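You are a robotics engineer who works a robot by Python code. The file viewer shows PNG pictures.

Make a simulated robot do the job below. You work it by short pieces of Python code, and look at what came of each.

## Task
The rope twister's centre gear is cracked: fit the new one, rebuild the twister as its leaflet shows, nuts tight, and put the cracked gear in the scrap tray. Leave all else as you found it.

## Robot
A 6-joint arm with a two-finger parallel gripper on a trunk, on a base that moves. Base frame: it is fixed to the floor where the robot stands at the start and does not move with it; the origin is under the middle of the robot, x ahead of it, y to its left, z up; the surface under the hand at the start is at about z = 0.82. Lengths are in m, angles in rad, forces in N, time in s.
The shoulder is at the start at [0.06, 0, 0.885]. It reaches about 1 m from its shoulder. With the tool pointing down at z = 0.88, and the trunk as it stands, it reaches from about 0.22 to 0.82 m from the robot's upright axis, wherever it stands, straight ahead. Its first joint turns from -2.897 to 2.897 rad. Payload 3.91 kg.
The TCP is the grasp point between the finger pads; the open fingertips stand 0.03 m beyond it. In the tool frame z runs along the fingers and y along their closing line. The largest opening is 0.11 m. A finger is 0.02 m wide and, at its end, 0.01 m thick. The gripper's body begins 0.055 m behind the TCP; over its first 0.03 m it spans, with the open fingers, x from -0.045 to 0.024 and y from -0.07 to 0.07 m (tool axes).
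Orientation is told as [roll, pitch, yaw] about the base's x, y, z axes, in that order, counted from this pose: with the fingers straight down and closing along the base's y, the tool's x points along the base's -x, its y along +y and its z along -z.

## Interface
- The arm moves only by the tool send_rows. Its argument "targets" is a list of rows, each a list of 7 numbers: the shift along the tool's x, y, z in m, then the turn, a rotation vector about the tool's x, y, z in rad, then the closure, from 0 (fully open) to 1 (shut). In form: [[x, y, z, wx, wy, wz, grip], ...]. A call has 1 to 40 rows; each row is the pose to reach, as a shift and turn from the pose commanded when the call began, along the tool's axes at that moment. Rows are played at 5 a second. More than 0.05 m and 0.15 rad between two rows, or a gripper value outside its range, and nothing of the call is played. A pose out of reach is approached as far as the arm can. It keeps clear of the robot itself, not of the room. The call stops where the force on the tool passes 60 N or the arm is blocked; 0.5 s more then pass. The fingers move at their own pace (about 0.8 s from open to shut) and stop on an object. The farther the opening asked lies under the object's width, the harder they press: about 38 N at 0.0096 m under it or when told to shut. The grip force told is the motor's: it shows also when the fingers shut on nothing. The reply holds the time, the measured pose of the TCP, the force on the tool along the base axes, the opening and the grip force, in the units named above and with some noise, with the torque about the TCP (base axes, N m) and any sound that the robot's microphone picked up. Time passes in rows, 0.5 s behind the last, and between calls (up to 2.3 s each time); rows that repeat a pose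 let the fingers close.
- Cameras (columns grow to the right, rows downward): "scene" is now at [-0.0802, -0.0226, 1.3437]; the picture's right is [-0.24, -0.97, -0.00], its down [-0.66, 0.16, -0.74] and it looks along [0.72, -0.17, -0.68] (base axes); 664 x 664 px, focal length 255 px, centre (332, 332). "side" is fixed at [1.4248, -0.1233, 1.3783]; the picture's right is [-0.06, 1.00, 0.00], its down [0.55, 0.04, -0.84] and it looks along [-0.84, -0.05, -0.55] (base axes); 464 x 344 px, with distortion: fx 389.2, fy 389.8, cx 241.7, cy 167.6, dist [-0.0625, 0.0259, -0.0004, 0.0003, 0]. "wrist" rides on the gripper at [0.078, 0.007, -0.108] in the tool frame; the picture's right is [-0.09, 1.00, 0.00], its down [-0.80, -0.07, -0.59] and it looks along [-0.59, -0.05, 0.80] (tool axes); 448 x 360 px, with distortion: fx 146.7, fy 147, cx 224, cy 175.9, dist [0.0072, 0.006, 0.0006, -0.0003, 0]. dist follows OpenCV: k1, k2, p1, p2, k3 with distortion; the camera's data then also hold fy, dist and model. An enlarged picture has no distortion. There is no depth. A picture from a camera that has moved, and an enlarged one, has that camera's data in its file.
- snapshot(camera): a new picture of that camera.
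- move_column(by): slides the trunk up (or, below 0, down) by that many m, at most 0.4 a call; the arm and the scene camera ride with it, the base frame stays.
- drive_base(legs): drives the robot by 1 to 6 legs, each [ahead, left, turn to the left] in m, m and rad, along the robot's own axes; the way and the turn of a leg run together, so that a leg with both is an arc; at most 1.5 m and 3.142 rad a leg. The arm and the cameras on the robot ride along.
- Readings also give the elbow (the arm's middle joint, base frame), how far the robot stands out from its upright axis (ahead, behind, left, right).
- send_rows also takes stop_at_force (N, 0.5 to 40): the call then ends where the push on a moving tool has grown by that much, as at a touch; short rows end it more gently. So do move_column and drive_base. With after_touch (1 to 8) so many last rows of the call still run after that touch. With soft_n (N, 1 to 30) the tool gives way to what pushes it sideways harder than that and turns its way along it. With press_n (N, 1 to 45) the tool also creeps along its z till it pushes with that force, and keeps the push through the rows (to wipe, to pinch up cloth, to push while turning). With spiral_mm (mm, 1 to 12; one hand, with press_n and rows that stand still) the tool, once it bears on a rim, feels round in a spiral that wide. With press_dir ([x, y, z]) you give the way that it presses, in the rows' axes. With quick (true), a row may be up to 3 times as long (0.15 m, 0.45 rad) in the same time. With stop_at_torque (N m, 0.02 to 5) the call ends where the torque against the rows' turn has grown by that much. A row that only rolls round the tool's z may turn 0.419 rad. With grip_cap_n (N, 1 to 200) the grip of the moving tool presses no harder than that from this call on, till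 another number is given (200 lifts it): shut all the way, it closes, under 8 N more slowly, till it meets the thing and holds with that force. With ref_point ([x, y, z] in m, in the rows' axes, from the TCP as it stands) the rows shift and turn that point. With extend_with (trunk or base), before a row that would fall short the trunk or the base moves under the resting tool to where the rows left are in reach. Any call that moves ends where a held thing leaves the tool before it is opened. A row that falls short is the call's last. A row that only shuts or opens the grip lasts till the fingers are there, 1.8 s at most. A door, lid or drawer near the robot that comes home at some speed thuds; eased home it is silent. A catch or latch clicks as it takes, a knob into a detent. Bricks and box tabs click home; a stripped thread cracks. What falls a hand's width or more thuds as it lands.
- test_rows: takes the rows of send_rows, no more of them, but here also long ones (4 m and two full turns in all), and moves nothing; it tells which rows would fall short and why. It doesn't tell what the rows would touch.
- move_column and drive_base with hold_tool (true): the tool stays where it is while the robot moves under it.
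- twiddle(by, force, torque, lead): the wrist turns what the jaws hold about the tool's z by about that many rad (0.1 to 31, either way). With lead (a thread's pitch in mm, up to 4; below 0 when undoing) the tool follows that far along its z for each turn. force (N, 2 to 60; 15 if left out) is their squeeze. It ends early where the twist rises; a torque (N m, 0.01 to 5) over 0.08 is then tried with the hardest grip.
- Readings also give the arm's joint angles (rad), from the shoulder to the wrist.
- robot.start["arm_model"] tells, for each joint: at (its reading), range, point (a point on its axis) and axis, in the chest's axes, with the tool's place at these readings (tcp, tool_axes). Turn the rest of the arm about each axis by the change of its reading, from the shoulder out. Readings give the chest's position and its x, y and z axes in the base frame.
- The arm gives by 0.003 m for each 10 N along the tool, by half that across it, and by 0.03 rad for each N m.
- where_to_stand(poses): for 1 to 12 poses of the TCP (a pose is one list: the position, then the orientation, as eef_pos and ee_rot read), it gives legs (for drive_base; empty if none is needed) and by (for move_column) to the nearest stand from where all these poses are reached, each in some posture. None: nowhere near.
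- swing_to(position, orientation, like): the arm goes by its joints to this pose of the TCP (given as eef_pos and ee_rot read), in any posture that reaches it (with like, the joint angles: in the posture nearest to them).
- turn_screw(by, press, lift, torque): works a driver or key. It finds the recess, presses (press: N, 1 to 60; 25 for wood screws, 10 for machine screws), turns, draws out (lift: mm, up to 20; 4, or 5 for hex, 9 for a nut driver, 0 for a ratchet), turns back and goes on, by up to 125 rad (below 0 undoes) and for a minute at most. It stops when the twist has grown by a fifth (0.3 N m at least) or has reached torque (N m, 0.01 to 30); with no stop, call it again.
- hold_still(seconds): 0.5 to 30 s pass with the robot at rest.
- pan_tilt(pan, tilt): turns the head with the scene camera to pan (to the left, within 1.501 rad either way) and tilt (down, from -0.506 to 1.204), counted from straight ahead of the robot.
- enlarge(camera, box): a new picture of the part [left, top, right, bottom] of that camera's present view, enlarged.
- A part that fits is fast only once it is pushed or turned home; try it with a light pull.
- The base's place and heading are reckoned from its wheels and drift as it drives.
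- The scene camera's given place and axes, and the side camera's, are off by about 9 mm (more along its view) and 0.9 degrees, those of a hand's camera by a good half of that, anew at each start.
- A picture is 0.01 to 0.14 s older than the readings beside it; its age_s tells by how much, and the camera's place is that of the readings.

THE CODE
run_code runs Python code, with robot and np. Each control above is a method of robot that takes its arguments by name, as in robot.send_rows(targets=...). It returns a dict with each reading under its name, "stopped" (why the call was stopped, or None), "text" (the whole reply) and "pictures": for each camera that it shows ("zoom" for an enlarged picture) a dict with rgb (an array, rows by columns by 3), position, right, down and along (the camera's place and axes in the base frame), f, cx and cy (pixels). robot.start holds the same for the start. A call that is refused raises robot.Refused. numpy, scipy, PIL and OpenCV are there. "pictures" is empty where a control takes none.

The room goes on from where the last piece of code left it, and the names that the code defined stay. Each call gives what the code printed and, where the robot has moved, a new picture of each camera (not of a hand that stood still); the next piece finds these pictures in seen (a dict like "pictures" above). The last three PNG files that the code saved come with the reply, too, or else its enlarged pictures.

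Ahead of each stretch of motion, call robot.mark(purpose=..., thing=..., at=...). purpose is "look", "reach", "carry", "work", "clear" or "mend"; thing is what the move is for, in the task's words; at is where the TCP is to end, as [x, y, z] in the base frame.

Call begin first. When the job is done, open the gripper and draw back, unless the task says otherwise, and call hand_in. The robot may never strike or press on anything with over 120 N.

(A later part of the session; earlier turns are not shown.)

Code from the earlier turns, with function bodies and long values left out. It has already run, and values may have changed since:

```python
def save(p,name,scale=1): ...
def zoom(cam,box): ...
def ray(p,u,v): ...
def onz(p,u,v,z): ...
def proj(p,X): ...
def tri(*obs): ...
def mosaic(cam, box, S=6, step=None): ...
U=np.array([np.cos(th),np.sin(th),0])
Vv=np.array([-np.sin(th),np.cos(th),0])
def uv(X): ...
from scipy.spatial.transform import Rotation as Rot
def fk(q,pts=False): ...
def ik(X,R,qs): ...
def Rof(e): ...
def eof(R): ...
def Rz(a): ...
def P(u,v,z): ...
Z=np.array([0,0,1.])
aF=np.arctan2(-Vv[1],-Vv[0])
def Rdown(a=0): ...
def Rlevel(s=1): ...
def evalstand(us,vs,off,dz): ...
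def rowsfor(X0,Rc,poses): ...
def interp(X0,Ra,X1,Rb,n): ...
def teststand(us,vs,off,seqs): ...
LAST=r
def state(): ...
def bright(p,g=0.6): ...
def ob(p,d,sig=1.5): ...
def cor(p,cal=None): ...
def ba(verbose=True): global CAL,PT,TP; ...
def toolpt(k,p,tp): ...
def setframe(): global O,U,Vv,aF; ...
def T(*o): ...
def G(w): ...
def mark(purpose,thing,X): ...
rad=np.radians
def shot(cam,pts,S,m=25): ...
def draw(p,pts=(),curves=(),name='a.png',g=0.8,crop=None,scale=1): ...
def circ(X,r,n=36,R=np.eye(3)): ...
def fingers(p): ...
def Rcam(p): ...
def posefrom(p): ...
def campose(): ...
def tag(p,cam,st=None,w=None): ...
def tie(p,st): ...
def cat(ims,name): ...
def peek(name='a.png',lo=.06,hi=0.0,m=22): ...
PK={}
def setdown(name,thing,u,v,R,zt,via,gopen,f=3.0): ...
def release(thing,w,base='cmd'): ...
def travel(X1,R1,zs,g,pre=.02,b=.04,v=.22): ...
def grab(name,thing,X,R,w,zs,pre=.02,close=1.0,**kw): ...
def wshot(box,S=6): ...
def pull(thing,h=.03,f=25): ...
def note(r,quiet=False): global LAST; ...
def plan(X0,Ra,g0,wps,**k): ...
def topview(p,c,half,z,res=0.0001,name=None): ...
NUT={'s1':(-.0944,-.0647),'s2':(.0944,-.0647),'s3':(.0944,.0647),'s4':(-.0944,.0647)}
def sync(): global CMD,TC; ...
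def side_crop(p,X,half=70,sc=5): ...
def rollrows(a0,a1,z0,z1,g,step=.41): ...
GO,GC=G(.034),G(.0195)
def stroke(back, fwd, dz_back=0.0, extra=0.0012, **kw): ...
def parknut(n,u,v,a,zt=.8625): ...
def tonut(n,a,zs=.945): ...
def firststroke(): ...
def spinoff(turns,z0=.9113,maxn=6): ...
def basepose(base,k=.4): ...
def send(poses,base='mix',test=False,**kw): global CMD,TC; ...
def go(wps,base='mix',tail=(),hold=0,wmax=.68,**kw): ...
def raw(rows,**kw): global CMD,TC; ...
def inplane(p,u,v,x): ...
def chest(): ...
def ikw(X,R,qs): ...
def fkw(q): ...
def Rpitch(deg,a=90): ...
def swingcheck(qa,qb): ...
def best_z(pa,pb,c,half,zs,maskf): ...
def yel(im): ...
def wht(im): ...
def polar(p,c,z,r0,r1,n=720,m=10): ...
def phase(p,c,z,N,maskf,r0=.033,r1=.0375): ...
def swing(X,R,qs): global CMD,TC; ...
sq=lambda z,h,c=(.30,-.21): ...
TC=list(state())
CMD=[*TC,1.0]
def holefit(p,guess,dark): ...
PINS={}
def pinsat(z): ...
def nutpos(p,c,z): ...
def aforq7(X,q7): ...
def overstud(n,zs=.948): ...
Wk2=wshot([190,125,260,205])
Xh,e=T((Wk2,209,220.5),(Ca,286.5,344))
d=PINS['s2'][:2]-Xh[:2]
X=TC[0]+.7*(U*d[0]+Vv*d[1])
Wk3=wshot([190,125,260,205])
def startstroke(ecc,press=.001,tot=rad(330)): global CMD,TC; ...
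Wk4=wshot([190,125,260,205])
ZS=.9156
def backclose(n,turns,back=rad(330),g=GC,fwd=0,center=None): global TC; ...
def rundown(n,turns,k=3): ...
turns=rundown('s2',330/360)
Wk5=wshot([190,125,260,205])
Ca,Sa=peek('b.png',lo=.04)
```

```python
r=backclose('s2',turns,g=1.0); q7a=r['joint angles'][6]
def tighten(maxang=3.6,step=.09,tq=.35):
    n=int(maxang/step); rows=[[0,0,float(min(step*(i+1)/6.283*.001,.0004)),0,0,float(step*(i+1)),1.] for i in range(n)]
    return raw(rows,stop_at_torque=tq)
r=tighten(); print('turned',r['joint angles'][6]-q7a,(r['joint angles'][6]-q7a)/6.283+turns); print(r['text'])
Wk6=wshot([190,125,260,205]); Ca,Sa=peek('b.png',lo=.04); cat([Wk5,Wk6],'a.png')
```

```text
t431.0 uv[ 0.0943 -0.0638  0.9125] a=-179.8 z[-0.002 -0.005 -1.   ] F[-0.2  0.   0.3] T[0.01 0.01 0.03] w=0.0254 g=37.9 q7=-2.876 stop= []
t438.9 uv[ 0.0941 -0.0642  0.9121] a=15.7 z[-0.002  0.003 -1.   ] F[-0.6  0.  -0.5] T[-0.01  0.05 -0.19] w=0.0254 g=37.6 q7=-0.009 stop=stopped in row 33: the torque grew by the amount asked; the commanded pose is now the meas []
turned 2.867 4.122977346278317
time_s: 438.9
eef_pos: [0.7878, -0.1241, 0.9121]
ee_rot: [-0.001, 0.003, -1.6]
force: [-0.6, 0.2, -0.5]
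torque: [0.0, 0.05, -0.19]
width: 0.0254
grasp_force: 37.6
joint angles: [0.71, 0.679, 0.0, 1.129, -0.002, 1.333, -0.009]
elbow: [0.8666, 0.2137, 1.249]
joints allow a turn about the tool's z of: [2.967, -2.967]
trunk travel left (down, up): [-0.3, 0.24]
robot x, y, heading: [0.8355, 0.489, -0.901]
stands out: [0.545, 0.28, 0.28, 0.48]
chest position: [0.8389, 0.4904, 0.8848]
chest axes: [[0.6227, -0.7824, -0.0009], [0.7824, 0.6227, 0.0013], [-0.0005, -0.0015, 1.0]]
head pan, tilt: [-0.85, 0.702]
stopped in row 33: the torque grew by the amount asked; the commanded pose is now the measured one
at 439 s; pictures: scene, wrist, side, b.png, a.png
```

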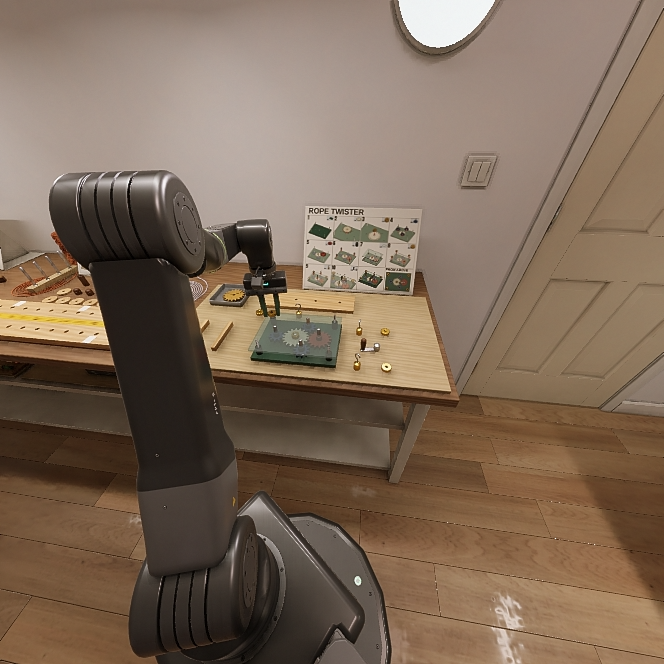

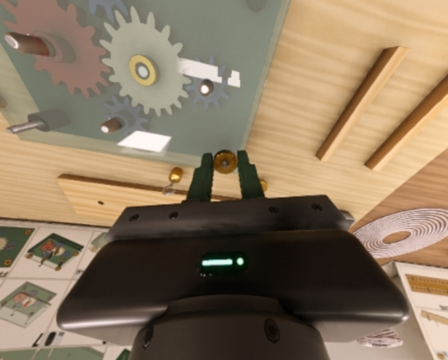

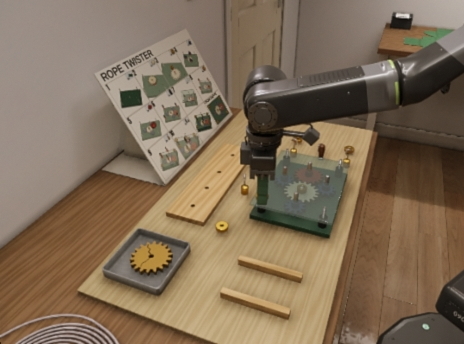

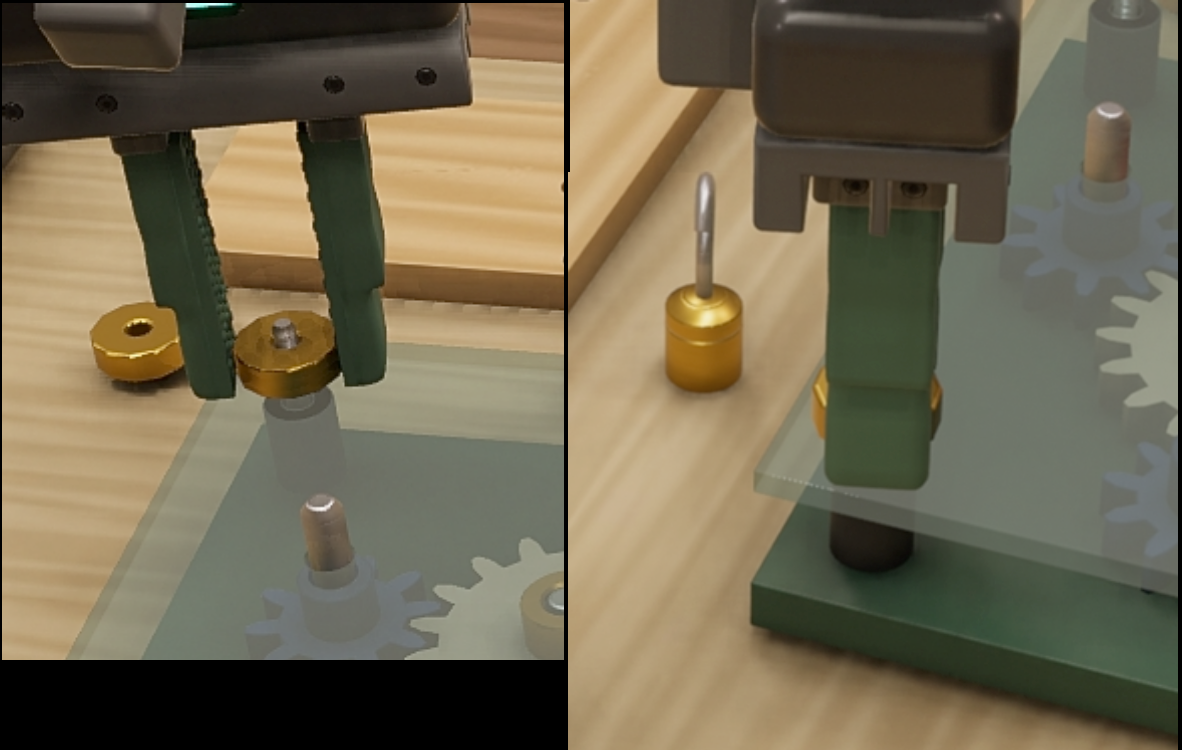

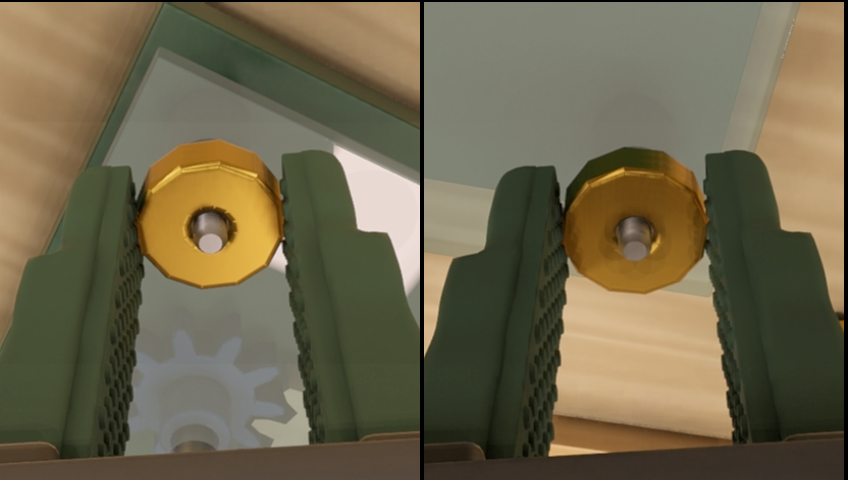

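```python
q7a=LAST['joint angles'][6]
r=raw([[0,0,0,0,0,.04*(i+1),1.] for i in range(4)]+[[0,0,0,0,0,.16,1.]]*2,stop_at_torque=.75); print(r['joint angles'][6]-q7a)
Wk7=wshot([190,125,260,205]); cat([Wk6,Wk7],'a.png')
```

```text
t440.6 uv[ 0.0941 -0.0641  0.9121] a=7.8 z[-0.001  0.002 -1.   ] F[-0.4  0.4  3.2] T[-0.    0.04  0.35] w=0.0255 g=38.4 q7=0.129 stop= ['mean force: [-0.35, 0.03, 2.25]']
0.138
at 441 s; pictures: scene, wrist, side, a.png
```

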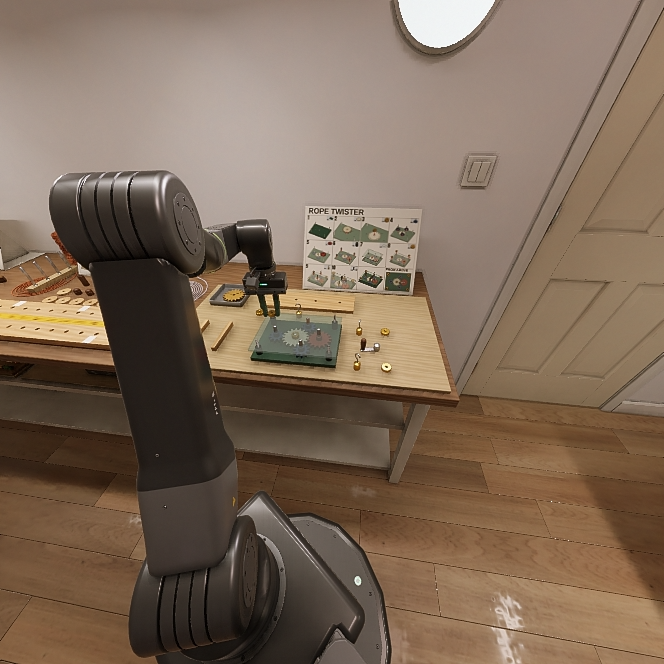

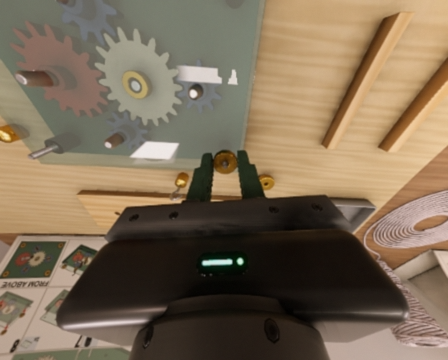

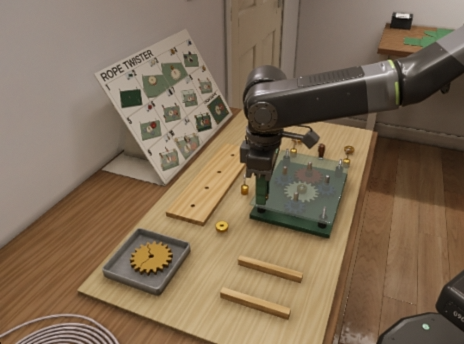

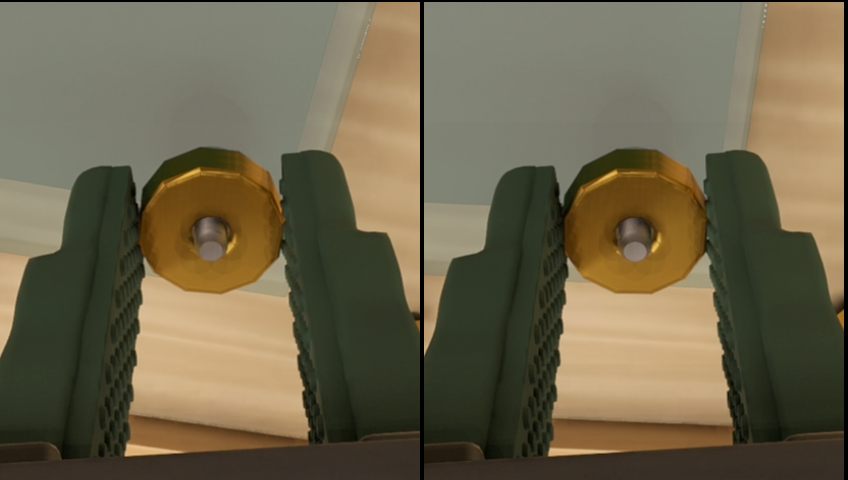

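```python
def nutview(p,n,z=.8897):
    c=NUT[n]; a=topview(p,c,.017,z,.00006); return bright(a,.7)
cat([nutview(Wk5,'s2',.890),nutview(Wk6,'s2'),nutview(Wk7,'s2')],'a.png')
```

```text
at 441 s; pictures: a.png
```

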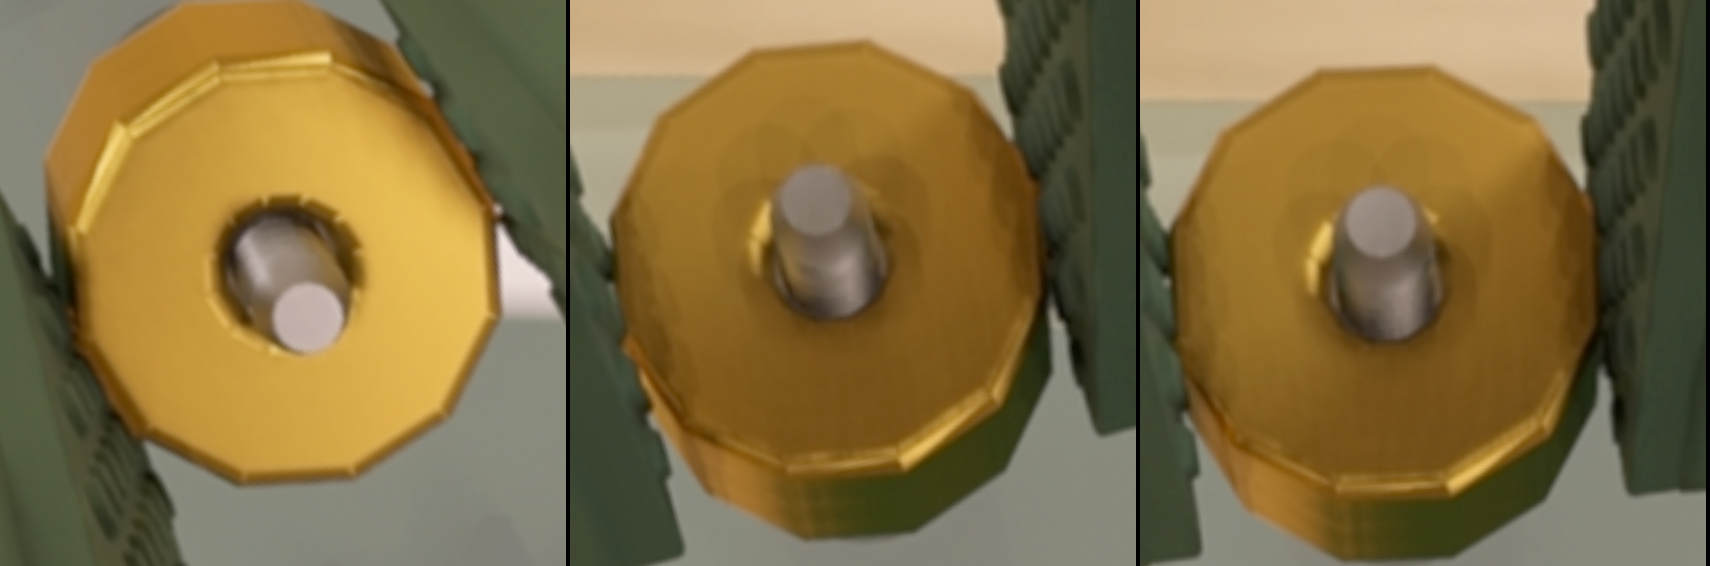

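```python
def nutcenter(p,guess):
    # centre of the nut's top face from its silhouette's lower half, in a wrist picture
    return guess
def fetchnut(k,n,a,zs=.945):
    release('nut',.04)
    Xk=PK[k][0].copy(); Xk[2]=.8658; Rk=Rdown(rad(a))
    mark('reach','nut',Xk)
    go(travel(Xk,Rk,zs,G(.04),.018,b=.025))
    Wk=wshot([190,115,260,205]); dcam=Wk['st'][0]-state()[0]; dcam[2]=0
    go([(Xk-.5*dcam,Rk,CMD[2],.04)],tail=[GC],hold=1)
    if not .024<LAST['width']<.028: return
    overstud(n)
    Wk2=wshot([190,125,260,205]); Ca,Sa=peek('b.png',lo=.06); print(uv(Ca['st'][0]))
    X,R=Wk2['st']; draw(Wk2,[X+R[:,2]*.0213,P(*PINS[n])],name='a.png',scale=2)
    return Wk2,Ca,Sa
Wk2,Ca,Sa=fetchnut('s3','s3',84.9)
```

```text
t441.5 uv[ 0.0941 -0.0648  0.9109] a=7.1 z[-0.002 -0.003 -1.   ] F[-1.1  0.8 -0.7] T[-0.01  0.01 -0.02] w=0.0405 g=0.0 q7=0.143 stop= ['mean force: [0.37, 0.27, 1.11]']
    err mm [ 0.1 -0.6 -1.2] mrad [-6. -0. 10.]
t445.0 uv[ 0.1655 -0.1294  0.8839] a=85.3 z[-0.003  0.001 -1.   ] F[-0.6  0.5  0.7] T[ 0.02 -0.03 -0.01] w=0.0405 g=0.1 q7=-1.141 stop= []
    err mm [ 2.  -1.1  0.1] mrad [1. 3. 7.]
t446.9 uv[ 0.164  -0.1279  0.8668] a=85.2 z[-0.003  0.002 -1.   ] F[ 0.  -0.7  0.2] T[-0.03 -0.02 -0.01] w=0.0255 g=22.6 q7=-1.143 stop= ['mean force: [0.22, -0.14, 0.2]']
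    err mm [1.1 0.4 1. ] mrad [2. 3. 5.]
t450.5 uv[0.0933 0.0654 0.934 ] a=-175.8 z[-0.003 -0.002 -1.   ] F[ 0.   0.2 -0.2] T[ 0.03 -0.   -0.01] w=0.0255 g=22.9 q7=-2.876 stop= []
    err mm [-1.1  0.7 -2. ] mrad [-2.  3. -2.]
[0.0929 0.0652 0.9351]
at 451 s; pictures: scene, wrist, side, b.png, a.png
```

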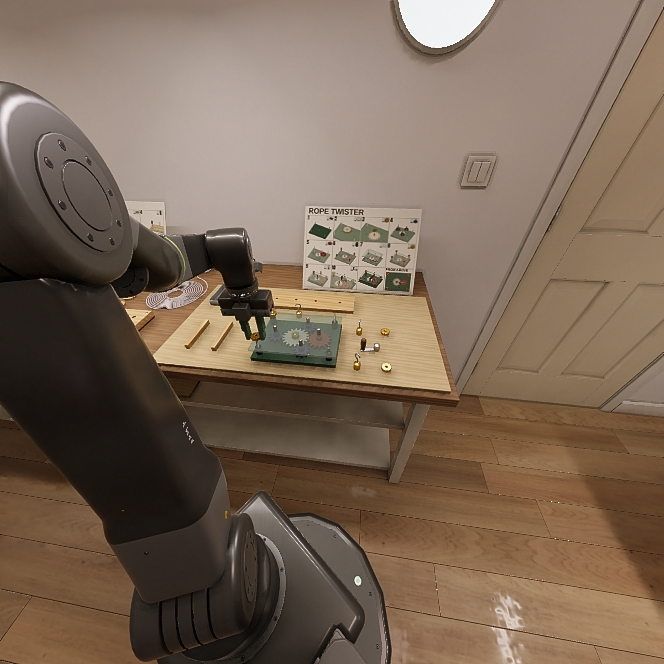

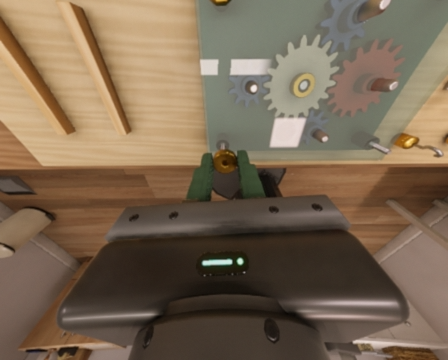

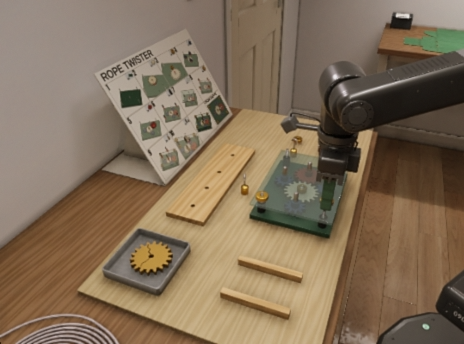

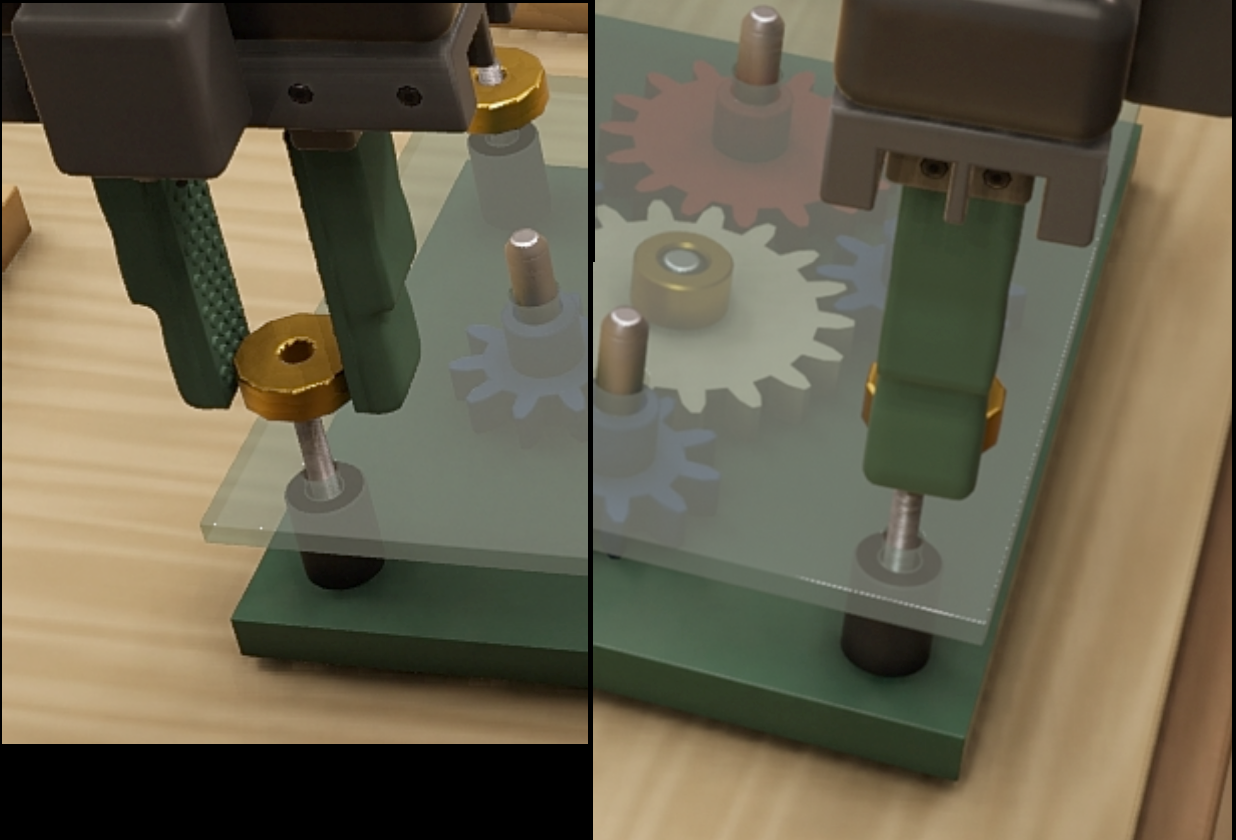

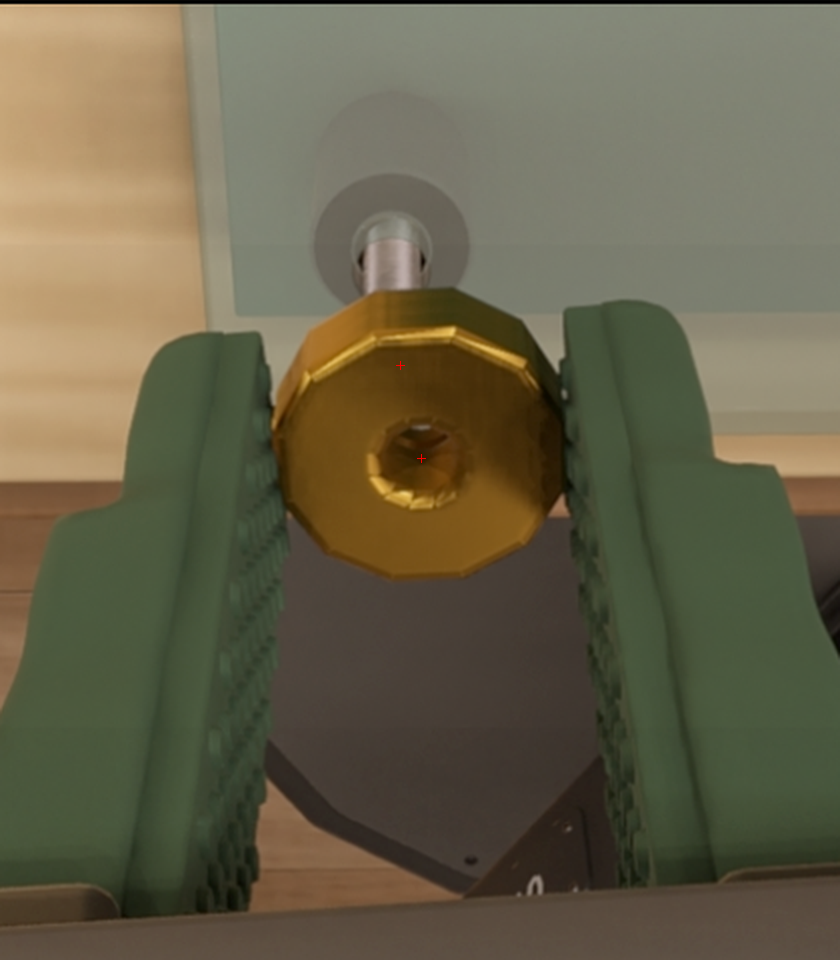

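```python
def seat(n,wpx,cpx):
    Xh,e=T((Wk2,*wpx),(Ca,*cpx)); loc=Wk2['st'][1].T@(P(*Xh)-Wk2['st'][0]); d=PINS[n][:2]-Xh[:2]; print(Xh,e,loc,d)
    X=TC[0]+.65*(U*d[0]+Vv*d[1])
    r=go([(np.array([X[0],X[1],.931]),TC[1],CMD[2],.012),(np.array([X[0],X[1],.911]),TC[1],CMD[2],.012)],base='tc',stop_at_force=5)
    return r,loc
def finish(n,turns):
    r=backclose(n,turns,g=1.0); q7a=r['joint angles'][6]
    # quick up to the seat, then slow
    angs=list(np.cumsum([.15]+[.28]*6+[.15]+[.08]*25))
    r=raw([[0,0,float(min(a/6.283*.001,.0004)),0,0,float(a),1.] for a in angs],stop_at_torque=.33)
    print('   total turns',(r['joint angles'][6]-q7a)/6.283+turns)
    if r['stopped']:
        r=raw([[0,0,0,0,0,.04*(i+1),1.] for i in range(4)]+[[0,0,0,0,0,.16,1.]],stop_at_torque=.75)
    return r
r,loc=seat('s3',(209.5,231),(296,349))
if r['stopped'] and r['eef_pos'][2]<.9185:
    r,t=startstroke(loc[0])
    if not r['stopped']:
        turns=rundown('s3',t/6.283); print(turns)
Wk5=wshot([190,125,260,205]); Ca,Sa=peek('b.png',lo=.04); save(Wk5,'a.png')
```

```text
[0.0928 0.0655 0.9137] [0.0002, 0.0002] [-0.0004  0.      0.0214] [ 0.0018 -0.0007]
t452.1 uv[0.0938 0.0656 0.9278] a=-175.9 z[-0.003 -0.    -1.   ] F[-0.4 -1.1 -0.2] T[-0.05 -0.01 -0.01] w=0.0255 g=22.7 q7=-2.873 stop=stopped in row 5: the force on the tool changed by as much as was asked; the commanded pos []
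    err mm [-1.   1.1 -0.1] mrad [-0.  3. -3.]
at 452 s; pictures: scene, wrist, side, b.png, a.png
```

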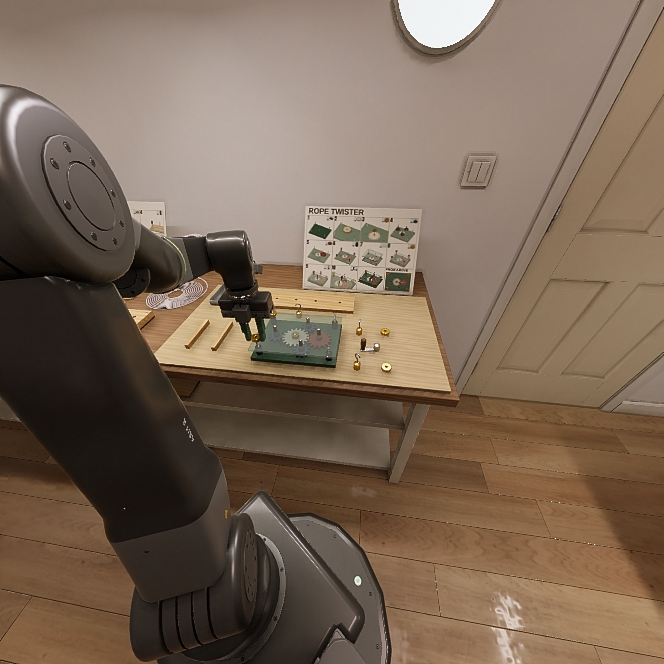

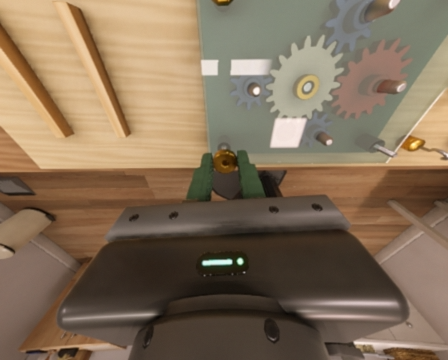

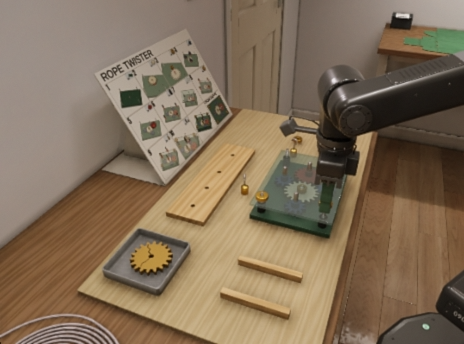

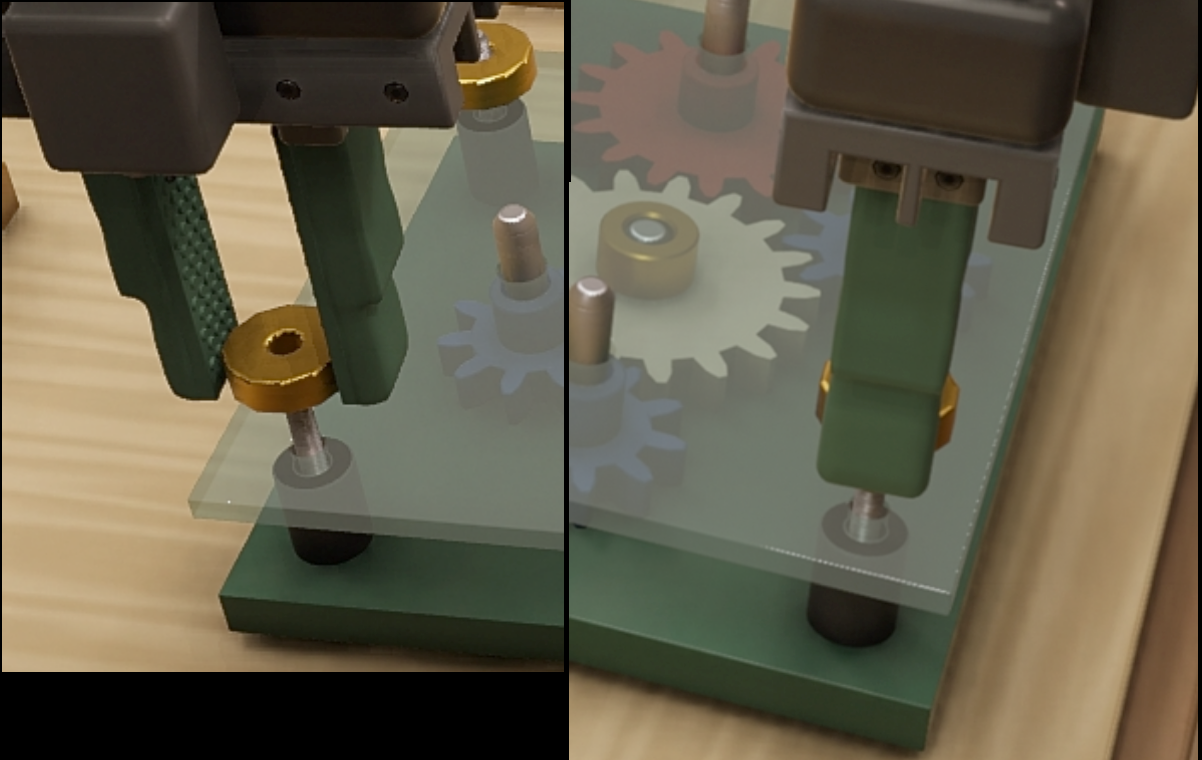

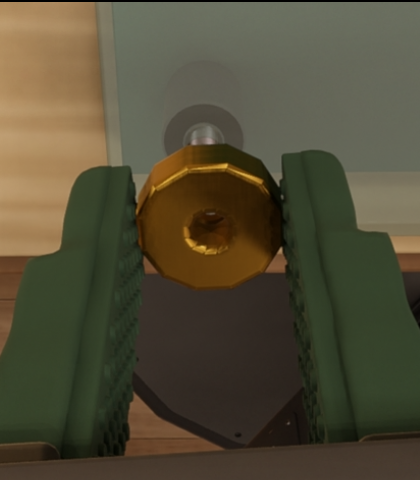

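```python
Xh,e=T((Wk5,209.5,231),(Ca,284.5,341)); d=PINS['s3'][:2]-Xh[:2]; print(Xh,e,d,uv(Wk5['st'][0]))
X=TC[0]+np.clip(d[0],-.001,.001)*U+np.clip(d[1],-.0012,.001)*Vv
r=go([(np.array([X[0],X[1],.926]),TC[1],CMD[2],.006),(np.array([X[0],X[1],.911]),TC[1],CMD[2],.010)],base='tc',stop_at_force=7)
if r['stopped'] and r['eef_pos'][2]<.9185:
    r,t=startstroke(loc[0])
    if not r['stopped']:
        turns=rundown('s3',t/6.283); print(turns)
Wk5=wshot([190,125,260,205]); Ca,Sa=peek('b.png',lo=.04); save(Wk5,'a.png')
```

```text
[0.0947 0.0645 0.908 ] [0.0006, 0.0006] [-0.0001  0.0003] [0.0951 0.0643 0.9294]
t453.4 uv[0.0939 0.0662 0.9278] a=-175.9 z[-0.    -0.007 -1.   ] F[ 0.9 -1.1  2.1] T[-0.06 -0.06  0.  ] w=0.0255 g=23.3 q7=-2.873 stop=stopped in row 4: the force on the tool changed by as much as was asked; the commanded pos []
    err mm [-0.8  1.7  0. ] mrad [-7.  0. -3.]
at 453 s; pictures: scene, wrist, side, b.png, a.png
```

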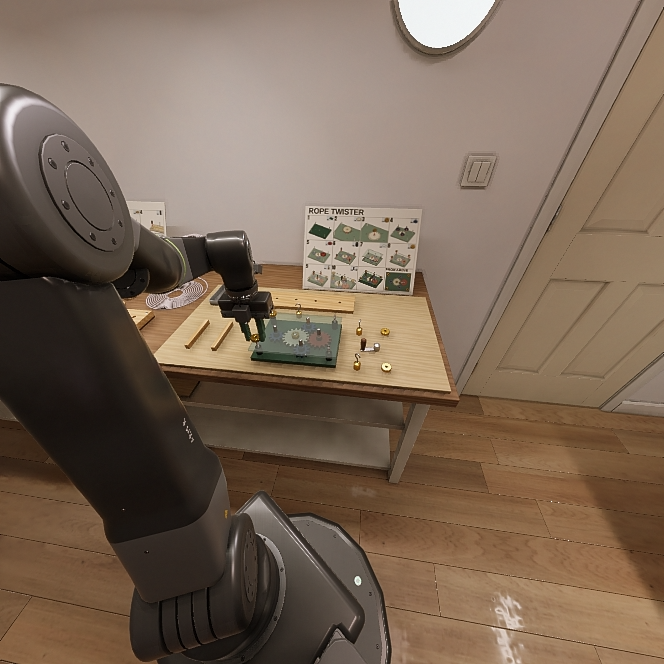

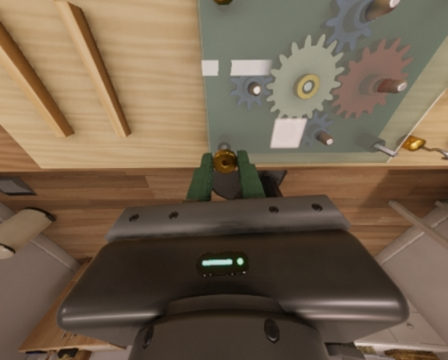

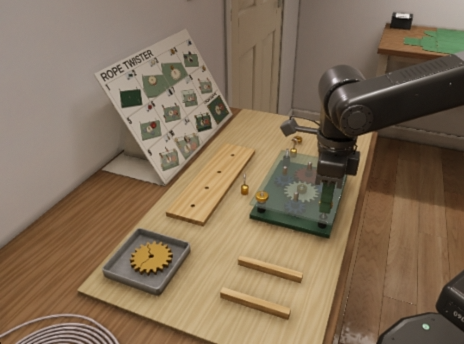

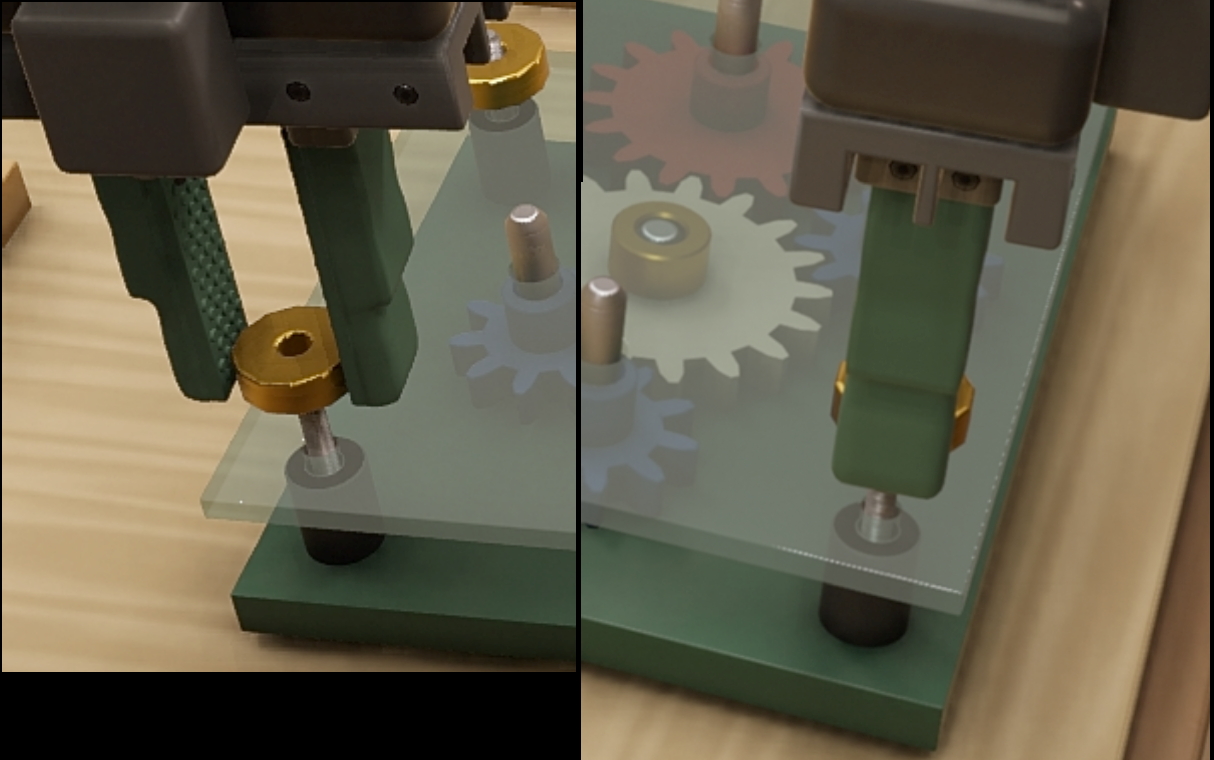

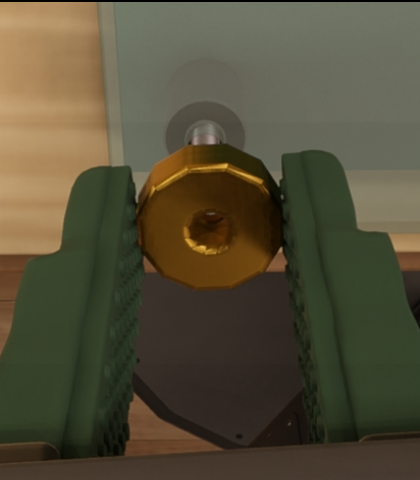

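```python
def overlay(n,zt,r=.0131,h=.008):
    X=P(*PINS[n][:2],zt)
    a=shot('scene',[X+Z*.01,X-Z*.035],24,10); b=shot('side',[X+Z*.01,X-Z*.035],24,12)
    ax=[P(*PINS[n][:2],z) for z in np.arange(.85,zt,.002)]
    draw(a,[X],curves=[circ(X,r,72),ax],name='a.png',g=.8); draw(b,[X],curves=[circ(X,r,72),circ(X-Z*h,r,72),ax],name='b.png',g=.8)
    return a,b
a_,b_=overlay('s3',.9067)
```

```text
at 453 s; pictures: a.png, b.png
```

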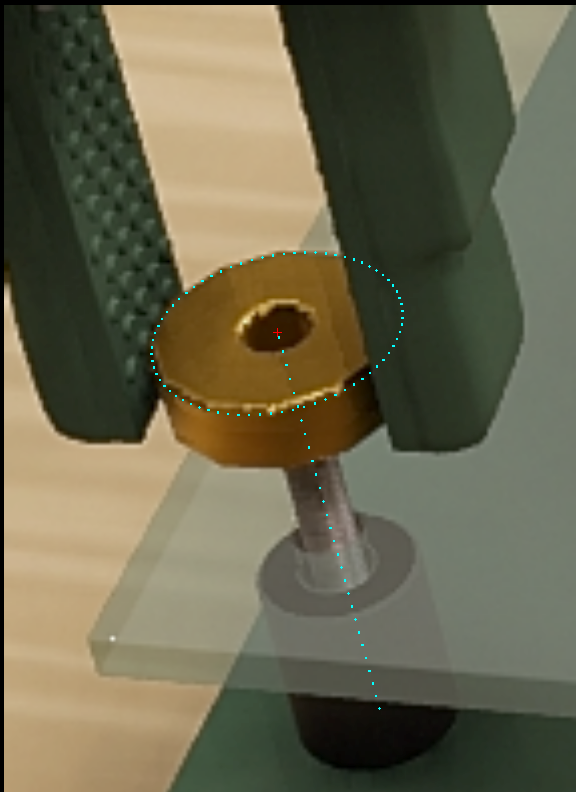

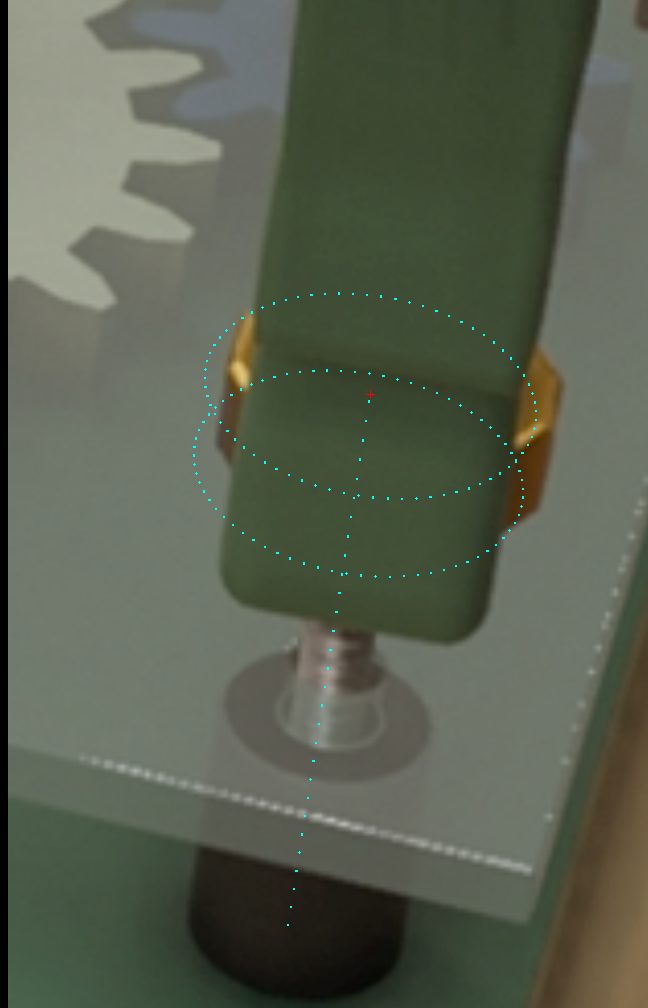

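```python
TC=list(state()); CMD=[*TC,CMD[2]]; Rn=Rdown(eof(TC[1])[2]-aF)
mark('carry','nut',P(*NUT['s3'],.9155))
X=TC[0]-Vv*.0017-U*.0002
r=go([(np.array([X[0],X[1],.9292]),Rn,CMD[2],.006),(np.array([X[0],X[1],.911]),Rn,CMD[2],.010)],base='tc',stop_at_force=7)
if r['stopped'] and r['eef_pos'][2]<.9185:
    r,t=startstroke(-.0008)
    if not r['stopped']:
        turns=rundown('s3',t/6.283); print(turns)
Wk5=wshot([190,125,260,205]); Ca,Sa=peek('b.png',lo=.04); save(Wk5,'a.png')
```

```text
t456.4 uv[0.0944 0.0634 0.9158] a=-175.9 z[ 0.004  0.002 -1.   ] F[ 1.7 -0.4 -0.9] T[-0.03 -0.04  0.03] w=0.0255 g=22.3 q7=-2.875 stop=stopped in row 12: the force on the tool changed by as much as was asked; the commanded po []
    err mm [ 0.6 -1.6  0.2] mrad [ 2. -4. -0.]
t461.2 uv[0.0939 0.0646 0.915 ] a=-145.7 z[ 0.004  0.004 -1.   ] F[3.3 0.2 2. ] T[-0.09 -0.02  0.05] w=0.0255 g=23.0 q7=2.88 stop= []
t469.8 uv[0.0951 0.0629 0.9134] a=-145.9 z[ 0.005  0.005 -1.   ] F[ 1.4 -0.8  2.3] T[ 0.03 -0.01 -0.02] w=0.0259 g=24.2 q7=2.882 stop= []
t478.2 uv[0.0955 0.0649 0.9127] a=-146.0 z[ 0.006  0.004 -1.   ] F[2.7 1.  0. ] T[-0.07 -0.05  0.05] w=0.0256 g=25.5 q7=2.882 stop= []
t486.6 uv[0.0954 0.0653 0.9122] a=-145.7 z[ 0.002  0.008 -1.   ] F[1.1 2.9 0.9] T[-0.05  0.02  0.03] w=0.0256 g=23.1 q7=2.88 stop= []
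3.666693702304836
at 487 s; pictures: scene, wrist, side, b.png, a.png
```

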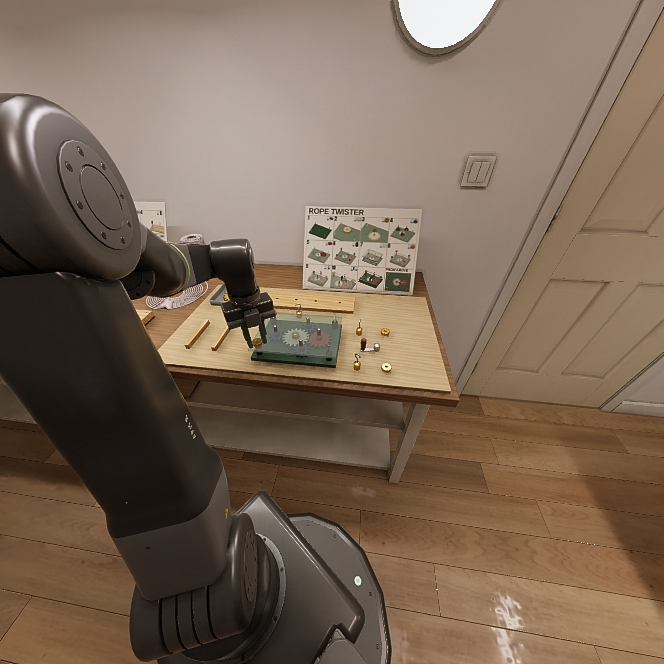

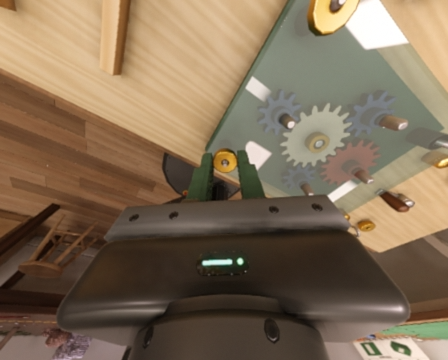

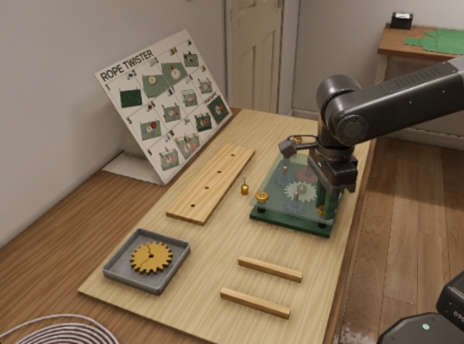

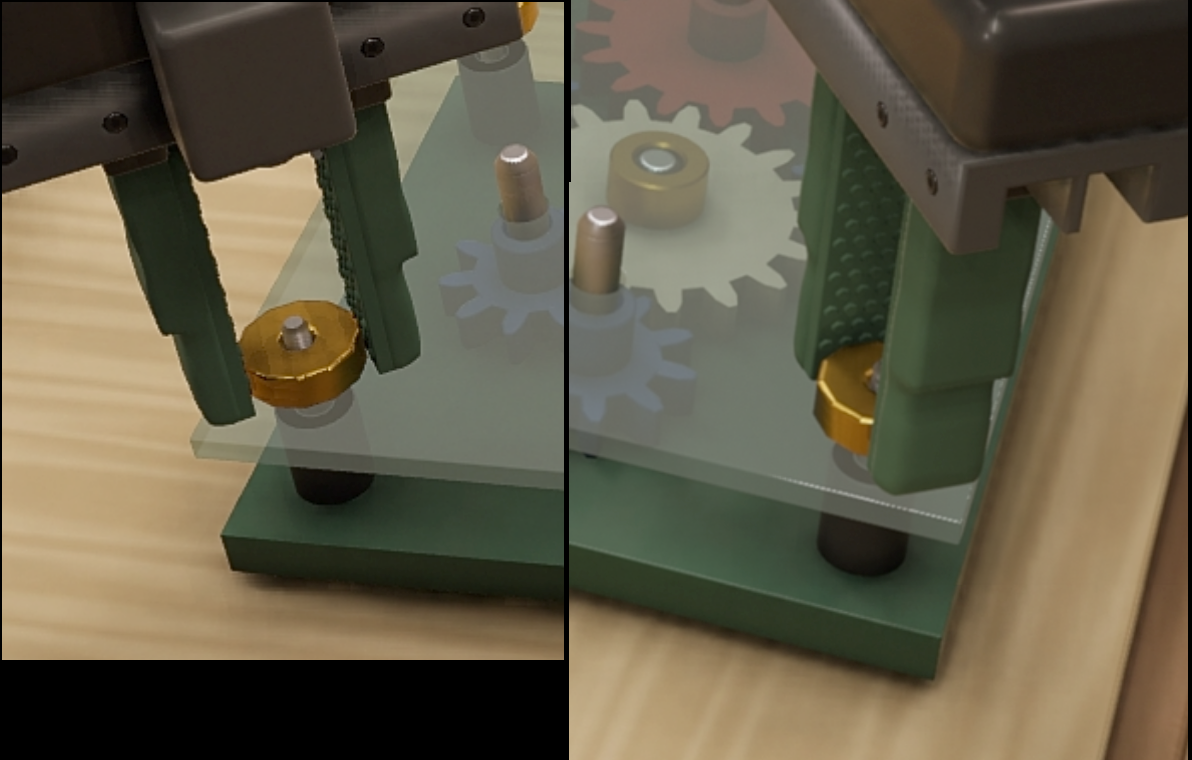

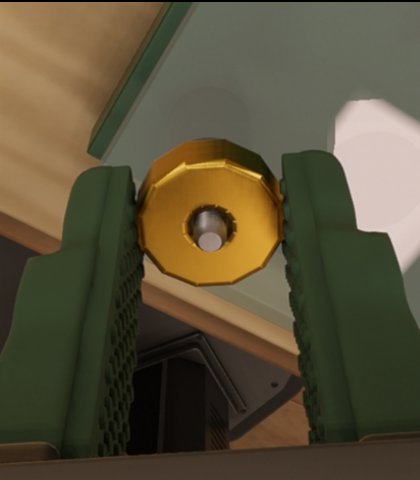

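```python
import inspect
mark('work','nut',P(*NUT['s3'],.912))
r=finish('s3',turns)
print(r['text'])
a,b=peek('a.png',lo=.05)
```

```text
t492.0 uv[0.0956 0.0653 0.9123] a=-175.6 z[ 0.003  0.003 -1.   ] F[1.  2.8 2.3] T[-0.04 -0.02 -0.01] w=0.0257 g=37.9 q7=-2.883 stop= []
t497.4 uv[0.0946 0.0628 0.9119] a=23.1 z[ 0.001  0.011 -1.   ] F[0.8 0.1 2. ] T[-0.01  0.04 -0.21] w=0.0256 g=37.7 q7=-0.065 stop=stopped in row 19: the torque grew by the amount asked; the commanded pose is now the meas []
   total turns 4.115205559697801
t499.0 uv[0.0945 0.0631 0.9118] a=14.8 z[ 0.002  0.007 -1.   ] F[-0.4  2.8  1.5] T[0.06 0.03 0.31] w=0.0256 g=37.6 q7=0.079 stop= []
time_s: 499.0
eef_pos: [0.8262, -0.0027, 0.9118]
ee_rot: [0.004, 0.006, -1.615]
force: [0.5, 2.8, 1.5]
torque: [0.07, 0.01, 0.31]
width: 0.0256
grasp_force: 37.6
joint angles: [0.637, 0.417, 0.0, 1.538, 0.005, 1.192, 0.079]
elbow: [0.8799, 0.3142, 1.2978]
joints allow a turn about the tool's z of: [2.793, -2.967]
trunk travel left (down, up): [-0.3, 0.24]
robot x, y, heading: [0.8355, 0.489, -0.901]
stands out: [0.471, 0.28, 0.28, 0.374]
chest position: [0.8379, 0.4889, 0.8854]
chest axes: [[0.6228, -0.7824, -0.0003], [0.7824, 0.6228, 0.0005], [-0.0002, -0.0006, 1.0]]
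head pan, tilt: [-0.85, 0.702]
at 499 s; pictures: scene, wrist, side, a.png
```

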